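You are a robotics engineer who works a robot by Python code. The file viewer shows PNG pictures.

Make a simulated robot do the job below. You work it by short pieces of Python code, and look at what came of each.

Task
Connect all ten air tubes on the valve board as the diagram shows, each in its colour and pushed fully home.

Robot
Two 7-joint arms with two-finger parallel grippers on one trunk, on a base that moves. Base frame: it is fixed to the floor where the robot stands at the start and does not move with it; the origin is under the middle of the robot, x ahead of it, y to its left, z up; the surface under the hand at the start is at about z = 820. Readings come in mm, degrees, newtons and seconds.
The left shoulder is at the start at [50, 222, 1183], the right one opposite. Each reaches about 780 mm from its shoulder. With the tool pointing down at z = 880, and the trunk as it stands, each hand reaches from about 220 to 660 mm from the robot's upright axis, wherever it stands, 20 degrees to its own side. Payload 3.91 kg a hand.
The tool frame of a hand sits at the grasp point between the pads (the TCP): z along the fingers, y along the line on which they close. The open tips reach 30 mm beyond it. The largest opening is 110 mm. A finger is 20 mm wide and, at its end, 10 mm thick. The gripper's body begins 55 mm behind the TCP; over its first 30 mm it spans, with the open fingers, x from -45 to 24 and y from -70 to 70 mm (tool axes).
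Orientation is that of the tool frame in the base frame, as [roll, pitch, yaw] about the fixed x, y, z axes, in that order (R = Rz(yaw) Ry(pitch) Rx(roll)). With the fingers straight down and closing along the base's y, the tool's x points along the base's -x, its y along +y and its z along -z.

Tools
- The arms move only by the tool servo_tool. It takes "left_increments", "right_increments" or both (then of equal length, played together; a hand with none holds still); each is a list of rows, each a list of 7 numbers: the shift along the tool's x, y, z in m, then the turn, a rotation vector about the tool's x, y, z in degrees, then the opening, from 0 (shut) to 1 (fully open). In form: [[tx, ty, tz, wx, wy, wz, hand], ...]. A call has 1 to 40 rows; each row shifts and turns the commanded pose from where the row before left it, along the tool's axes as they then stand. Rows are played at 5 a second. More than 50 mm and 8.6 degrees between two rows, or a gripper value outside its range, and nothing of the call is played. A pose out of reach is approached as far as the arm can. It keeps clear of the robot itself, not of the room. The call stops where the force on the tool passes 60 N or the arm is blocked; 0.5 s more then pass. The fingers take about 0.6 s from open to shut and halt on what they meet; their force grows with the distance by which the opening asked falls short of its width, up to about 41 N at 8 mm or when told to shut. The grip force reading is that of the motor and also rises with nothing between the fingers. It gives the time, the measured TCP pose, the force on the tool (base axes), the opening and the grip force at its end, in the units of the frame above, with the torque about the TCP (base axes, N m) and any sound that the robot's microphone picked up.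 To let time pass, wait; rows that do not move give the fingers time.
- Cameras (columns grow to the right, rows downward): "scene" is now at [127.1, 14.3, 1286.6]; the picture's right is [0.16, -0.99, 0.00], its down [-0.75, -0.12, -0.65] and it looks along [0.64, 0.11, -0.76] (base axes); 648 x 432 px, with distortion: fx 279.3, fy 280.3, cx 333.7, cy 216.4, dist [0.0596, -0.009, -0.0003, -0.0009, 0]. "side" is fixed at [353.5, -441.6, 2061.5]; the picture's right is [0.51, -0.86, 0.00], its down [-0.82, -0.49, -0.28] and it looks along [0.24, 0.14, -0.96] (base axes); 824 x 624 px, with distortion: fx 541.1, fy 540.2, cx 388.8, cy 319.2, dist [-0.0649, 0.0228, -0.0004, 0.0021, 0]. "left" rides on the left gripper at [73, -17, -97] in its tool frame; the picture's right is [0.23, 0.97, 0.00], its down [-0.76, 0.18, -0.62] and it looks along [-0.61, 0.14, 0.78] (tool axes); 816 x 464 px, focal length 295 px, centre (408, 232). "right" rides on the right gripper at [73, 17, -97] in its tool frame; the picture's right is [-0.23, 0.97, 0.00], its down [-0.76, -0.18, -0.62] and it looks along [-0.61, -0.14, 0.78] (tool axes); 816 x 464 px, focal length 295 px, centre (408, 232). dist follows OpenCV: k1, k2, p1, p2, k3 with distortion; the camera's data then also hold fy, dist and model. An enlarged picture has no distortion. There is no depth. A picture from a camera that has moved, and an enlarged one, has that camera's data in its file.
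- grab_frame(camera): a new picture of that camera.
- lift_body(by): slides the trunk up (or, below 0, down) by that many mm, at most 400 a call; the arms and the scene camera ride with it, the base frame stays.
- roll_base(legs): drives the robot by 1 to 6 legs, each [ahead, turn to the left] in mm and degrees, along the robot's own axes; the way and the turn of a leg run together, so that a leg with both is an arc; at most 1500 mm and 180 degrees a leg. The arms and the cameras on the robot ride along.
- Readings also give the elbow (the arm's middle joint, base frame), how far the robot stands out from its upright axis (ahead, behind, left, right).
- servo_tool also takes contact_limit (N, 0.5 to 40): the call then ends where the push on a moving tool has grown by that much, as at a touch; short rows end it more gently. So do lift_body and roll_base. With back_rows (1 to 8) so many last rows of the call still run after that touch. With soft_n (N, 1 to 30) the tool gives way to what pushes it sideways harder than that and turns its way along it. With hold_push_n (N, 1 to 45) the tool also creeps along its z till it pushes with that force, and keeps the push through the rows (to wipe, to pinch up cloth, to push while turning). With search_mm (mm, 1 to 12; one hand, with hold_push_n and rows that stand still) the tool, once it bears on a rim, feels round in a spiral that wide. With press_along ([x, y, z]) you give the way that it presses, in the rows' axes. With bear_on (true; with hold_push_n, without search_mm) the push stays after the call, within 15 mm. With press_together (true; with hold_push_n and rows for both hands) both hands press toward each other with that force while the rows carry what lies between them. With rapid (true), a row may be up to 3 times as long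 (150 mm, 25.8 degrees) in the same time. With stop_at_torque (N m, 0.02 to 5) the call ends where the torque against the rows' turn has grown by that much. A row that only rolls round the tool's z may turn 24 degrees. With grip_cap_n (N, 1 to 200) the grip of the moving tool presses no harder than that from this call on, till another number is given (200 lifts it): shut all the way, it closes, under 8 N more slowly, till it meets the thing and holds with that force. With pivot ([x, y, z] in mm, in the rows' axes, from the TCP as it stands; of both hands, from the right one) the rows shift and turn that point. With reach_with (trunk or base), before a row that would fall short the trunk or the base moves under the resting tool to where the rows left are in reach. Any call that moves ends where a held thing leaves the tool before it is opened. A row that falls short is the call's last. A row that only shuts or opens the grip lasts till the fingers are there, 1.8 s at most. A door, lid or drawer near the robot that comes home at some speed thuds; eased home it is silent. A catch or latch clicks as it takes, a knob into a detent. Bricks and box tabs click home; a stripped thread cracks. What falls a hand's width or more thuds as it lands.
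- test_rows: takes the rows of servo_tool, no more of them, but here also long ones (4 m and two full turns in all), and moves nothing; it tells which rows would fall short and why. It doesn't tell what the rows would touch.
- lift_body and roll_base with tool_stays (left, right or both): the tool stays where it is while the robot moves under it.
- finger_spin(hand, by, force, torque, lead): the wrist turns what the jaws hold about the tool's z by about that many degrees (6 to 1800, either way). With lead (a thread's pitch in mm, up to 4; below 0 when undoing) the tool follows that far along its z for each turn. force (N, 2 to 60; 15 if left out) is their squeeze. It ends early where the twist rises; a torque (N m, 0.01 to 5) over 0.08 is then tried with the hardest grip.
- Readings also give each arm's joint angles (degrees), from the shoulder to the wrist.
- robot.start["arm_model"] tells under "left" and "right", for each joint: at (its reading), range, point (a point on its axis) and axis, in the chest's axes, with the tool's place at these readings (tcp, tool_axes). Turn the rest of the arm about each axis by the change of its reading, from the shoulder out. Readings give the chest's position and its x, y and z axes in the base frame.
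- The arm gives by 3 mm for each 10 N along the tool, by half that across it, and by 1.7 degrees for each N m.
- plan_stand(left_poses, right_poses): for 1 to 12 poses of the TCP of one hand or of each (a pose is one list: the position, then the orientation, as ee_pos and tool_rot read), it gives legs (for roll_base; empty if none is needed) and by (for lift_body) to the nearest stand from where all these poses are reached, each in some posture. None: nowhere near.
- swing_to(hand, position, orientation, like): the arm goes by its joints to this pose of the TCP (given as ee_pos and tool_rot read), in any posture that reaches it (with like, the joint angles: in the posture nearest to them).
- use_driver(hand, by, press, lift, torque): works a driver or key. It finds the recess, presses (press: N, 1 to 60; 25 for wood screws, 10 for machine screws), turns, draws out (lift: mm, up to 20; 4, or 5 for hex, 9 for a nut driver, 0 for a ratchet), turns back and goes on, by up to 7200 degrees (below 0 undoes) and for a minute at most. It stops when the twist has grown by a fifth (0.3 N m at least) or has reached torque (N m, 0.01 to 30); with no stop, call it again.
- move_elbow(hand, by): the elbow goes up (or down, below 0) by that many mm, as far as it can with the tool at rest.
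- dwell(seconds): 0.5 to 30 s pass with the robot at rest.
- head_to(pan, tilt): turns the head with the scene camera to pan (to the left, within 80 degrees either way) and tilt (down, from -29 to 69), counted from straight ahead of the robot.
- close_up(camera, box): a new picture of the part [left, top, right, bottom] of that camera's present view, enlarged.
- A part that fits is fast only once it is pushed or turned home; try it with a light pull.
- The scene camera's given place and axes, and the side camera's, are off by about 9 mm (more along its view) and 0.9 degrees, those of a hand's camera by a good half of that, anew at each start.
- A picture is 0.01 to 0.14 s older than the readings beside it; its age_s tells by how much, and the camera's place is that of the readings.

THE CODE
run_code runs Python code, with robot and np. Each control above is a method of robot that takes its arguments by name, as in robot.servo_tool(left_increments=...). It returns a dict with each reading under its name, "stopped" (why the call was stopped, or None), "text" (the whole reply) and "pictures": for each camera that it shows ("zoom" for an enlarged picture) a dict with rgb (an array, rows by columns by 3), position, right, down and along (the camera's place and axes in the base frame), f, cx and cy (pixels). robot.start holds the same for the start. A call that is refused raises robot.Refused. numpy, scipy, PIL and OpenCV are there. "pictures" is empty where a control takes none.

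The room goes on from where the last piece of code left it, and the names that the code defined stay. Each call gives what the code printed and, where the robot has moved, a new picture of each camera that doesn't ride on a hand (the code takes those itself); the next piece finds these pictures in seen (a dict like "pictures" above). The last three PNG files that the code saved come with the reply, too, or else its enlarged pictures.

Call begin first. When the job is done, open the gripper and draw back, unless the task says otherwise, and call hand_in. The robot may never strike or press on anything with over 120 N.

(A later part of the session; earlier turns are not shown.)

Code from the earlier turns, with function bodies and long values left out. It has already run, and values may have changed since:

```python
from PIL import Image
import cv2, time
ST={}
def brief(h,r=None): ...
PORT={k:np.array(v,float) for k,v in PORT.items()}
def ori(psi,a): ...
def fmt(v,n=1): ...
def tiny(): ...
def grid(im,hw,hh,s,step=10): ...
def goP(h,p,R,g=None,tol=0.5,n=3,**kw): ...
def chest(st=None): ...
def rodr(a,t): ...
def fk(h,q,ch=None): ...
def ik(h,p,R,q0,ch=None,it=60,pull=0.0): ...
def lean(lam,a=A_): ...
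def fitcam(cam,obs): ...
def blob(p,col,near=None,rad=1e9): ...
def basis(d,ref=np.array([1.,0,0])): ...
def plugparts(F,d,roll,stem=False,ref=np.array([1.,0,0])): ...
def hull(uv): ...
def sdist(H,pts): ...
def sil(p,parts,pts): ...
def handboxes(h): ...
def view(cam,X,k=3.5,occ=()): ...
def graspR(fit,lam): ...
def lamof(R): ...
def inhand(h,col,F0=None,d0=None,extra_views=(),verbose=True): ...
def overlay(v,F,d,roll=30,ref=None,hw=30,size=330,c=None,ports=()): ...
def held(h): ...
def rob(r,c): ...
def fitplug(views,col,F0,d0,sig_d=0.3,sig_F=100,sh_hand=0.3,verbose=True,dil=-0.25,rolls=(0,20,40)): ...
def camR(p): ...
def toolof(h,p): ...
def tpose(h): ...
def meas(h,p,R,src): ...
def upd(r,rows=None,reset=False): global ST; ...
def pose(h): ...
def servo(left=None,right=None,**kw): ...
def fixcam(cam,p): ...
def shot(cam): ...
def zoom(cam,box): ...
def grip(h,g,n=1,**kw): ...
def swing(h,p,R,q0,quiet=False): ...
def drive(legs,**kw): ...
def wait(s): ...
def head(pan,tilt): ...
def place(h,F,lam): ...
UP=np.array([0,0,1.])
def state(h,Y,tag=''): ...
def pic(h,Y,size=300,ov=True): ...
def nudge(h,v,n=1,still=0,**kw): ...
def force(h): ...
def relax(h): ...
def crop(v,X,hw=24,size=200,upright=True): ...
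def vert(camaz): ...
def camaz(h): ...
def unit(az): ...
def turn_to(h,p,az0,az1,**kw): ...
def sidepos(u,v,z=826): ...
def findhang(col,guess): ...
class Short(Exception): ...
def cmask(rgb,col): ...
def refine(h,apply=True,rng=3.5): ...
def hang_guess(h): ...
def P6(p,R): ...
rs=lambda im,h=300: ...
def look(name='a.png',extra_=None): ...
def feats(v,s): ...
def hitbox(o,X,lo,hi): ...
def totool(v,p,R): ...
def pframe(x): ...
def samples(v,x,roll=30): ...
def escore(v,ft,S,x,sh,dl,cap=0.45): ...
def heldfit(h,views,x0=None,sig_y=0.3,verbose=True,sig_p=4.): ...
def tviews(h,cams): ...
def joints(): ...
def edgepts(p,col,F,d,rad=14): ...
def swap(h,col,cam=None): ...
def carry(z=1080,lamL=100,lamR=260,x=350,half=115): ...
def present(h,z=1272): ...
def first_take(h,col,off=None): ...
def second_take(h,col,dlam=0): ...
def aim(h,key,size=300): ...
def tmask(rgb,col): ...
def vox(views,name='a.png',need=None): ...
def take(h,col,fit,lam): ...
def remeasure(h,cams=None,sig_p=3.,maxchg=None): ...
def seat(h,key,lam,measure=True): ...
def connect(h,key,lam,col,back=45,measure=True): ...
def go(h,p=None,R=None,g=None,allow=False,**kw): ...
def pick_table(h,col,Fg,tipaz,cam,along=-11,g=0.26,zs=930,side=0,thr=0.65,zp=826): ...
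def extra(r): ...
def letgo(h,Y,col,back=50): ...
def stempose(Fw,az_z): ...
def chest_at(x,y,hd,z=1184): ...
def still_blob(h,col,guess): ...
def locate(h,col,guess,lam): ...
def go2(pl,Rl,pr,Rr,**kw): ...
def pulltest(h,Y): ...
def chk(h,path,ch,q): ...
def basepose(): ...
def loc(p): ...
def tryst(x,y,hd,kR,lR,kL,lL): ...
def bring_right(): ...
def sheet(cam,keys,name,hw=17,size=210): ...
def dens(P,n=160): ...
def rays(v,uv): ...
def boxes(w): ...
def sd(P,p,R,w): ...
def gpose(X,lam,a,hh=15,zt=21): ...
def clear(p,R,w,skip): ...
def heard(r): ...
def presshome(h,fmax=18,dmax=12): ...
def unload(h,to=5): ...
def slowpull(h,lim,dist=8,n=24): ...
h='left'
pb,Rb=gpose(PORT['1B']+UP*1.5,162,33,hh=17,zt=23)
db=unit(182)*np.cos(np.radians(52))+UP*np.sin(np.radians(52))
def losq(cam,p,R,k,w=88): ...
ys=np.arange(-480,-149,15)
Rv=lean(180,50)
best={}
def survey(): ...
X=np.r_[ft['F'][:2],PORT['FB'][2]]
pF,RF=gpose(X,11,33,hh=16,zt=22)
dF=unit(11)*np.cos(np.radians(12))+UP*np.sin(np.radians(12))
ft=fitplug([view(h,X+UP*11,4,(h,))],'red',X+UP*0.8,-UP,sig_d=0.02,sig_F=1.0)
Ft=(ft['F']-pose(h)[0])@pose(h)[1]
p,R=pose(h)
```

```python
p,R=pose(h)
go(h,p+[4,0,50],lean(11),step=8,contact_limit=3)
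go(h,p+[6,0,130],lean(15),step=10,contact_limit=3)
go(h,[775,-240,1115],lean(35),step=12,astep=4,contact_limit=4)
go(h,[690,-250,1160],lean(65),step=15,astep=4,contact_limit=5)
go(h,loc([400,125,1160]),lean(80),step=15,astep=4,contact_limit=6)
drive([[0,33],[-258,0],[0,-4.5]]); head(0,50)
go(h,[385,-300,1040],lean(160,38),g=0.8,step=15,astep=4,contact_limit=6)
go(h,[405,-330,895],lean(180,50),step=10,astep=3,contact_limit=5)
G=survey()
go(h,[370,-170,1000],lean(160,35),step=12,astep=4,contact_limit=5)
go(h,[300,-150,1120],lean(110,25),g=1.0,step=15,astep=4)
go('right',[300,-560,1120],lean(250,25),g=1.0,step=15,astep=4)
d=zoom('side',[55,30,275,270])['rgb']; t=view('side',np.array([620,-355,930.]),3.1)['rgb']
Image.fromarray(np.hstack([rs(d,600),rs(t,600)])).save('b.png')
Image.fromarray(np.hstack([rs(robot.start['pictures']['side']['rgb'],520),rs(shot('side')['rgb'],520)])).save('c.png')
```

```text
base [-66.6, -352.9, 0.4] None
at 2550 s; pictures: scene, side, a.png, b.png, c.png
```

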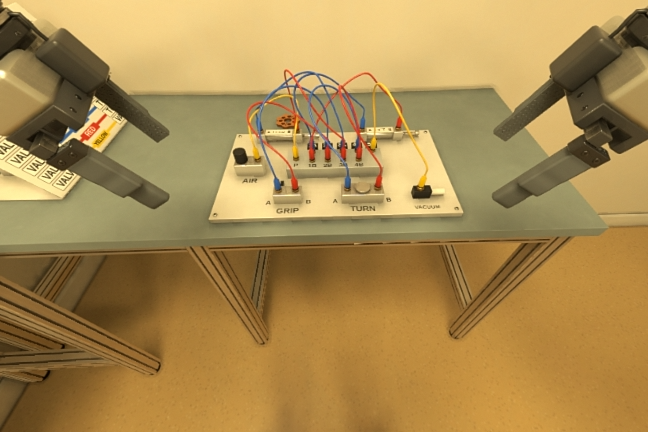

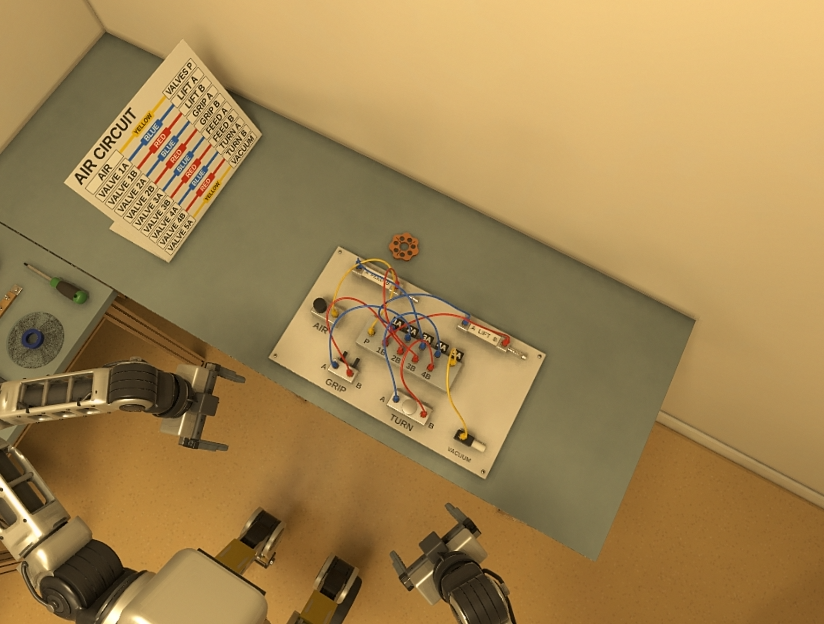

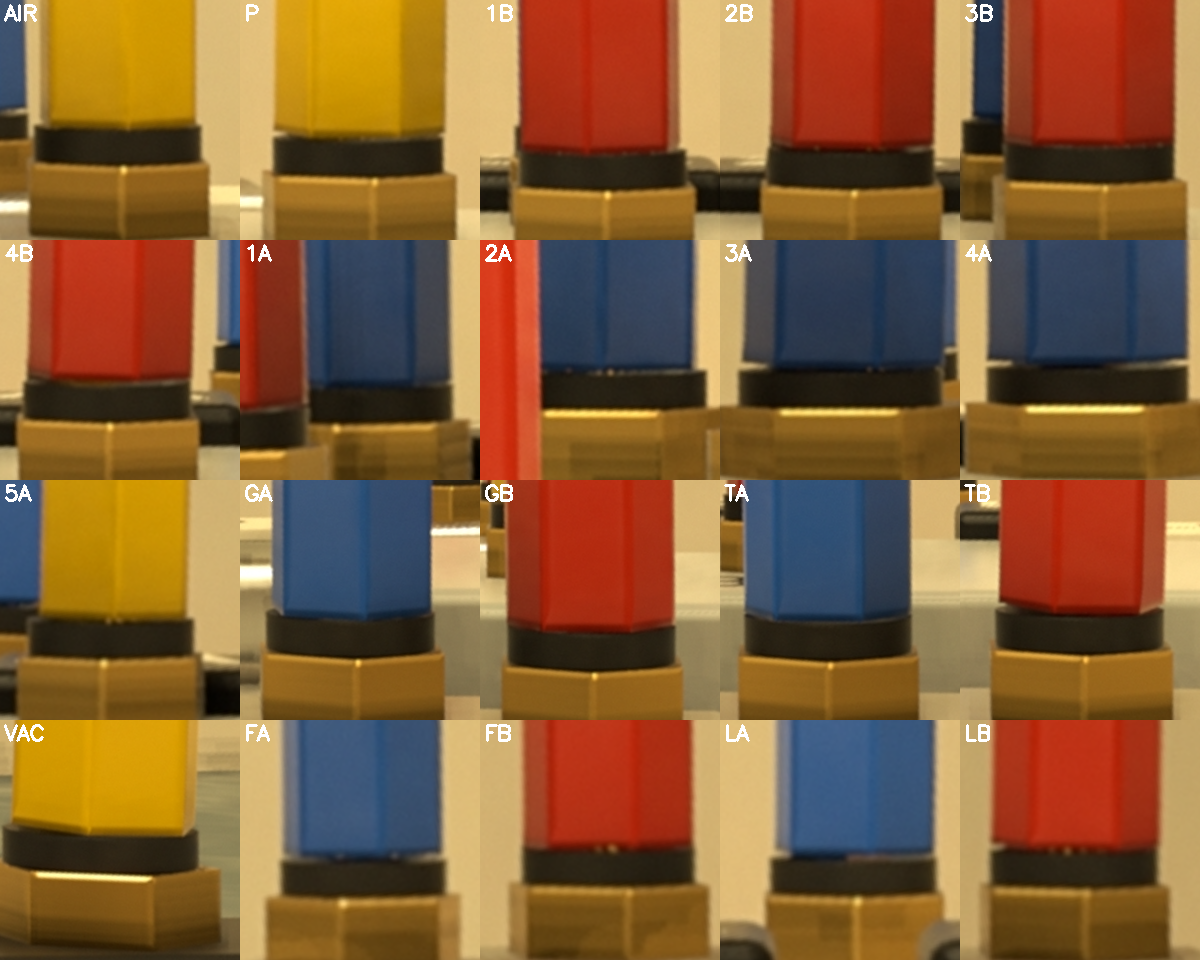

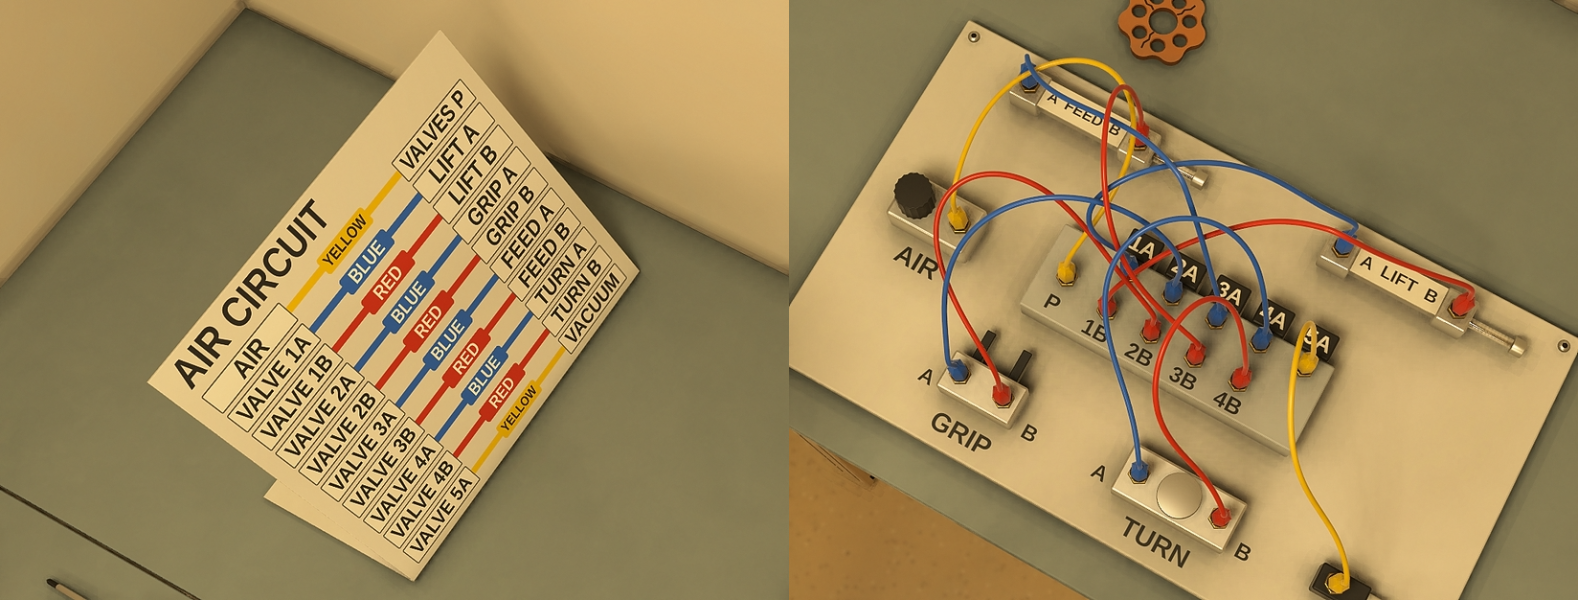

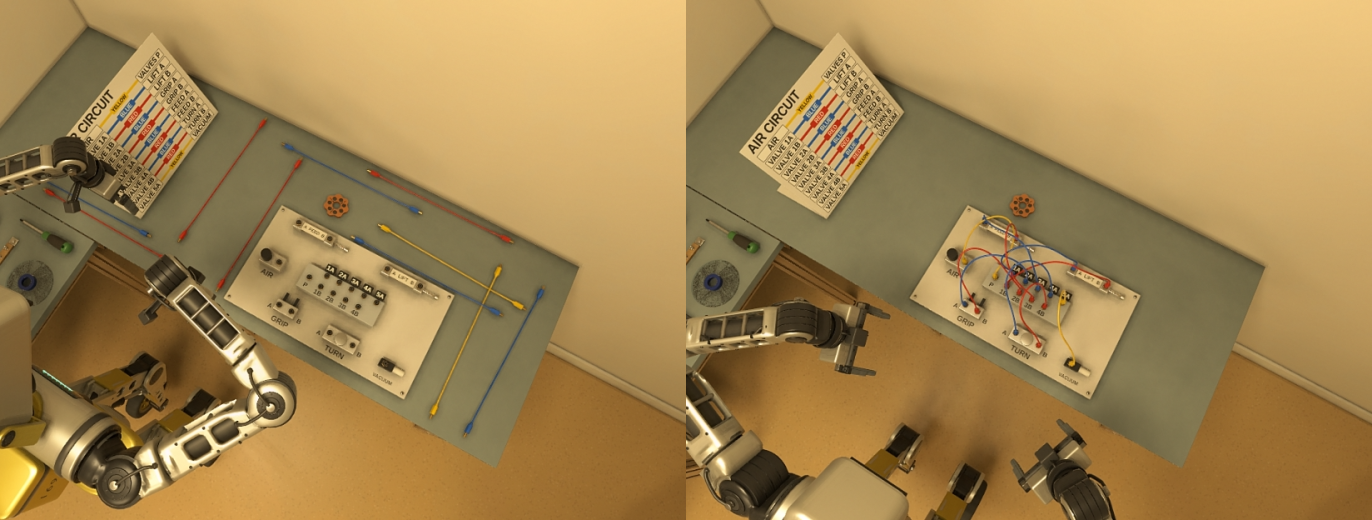

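Request:
hand_in()

```text
Handed in.
```

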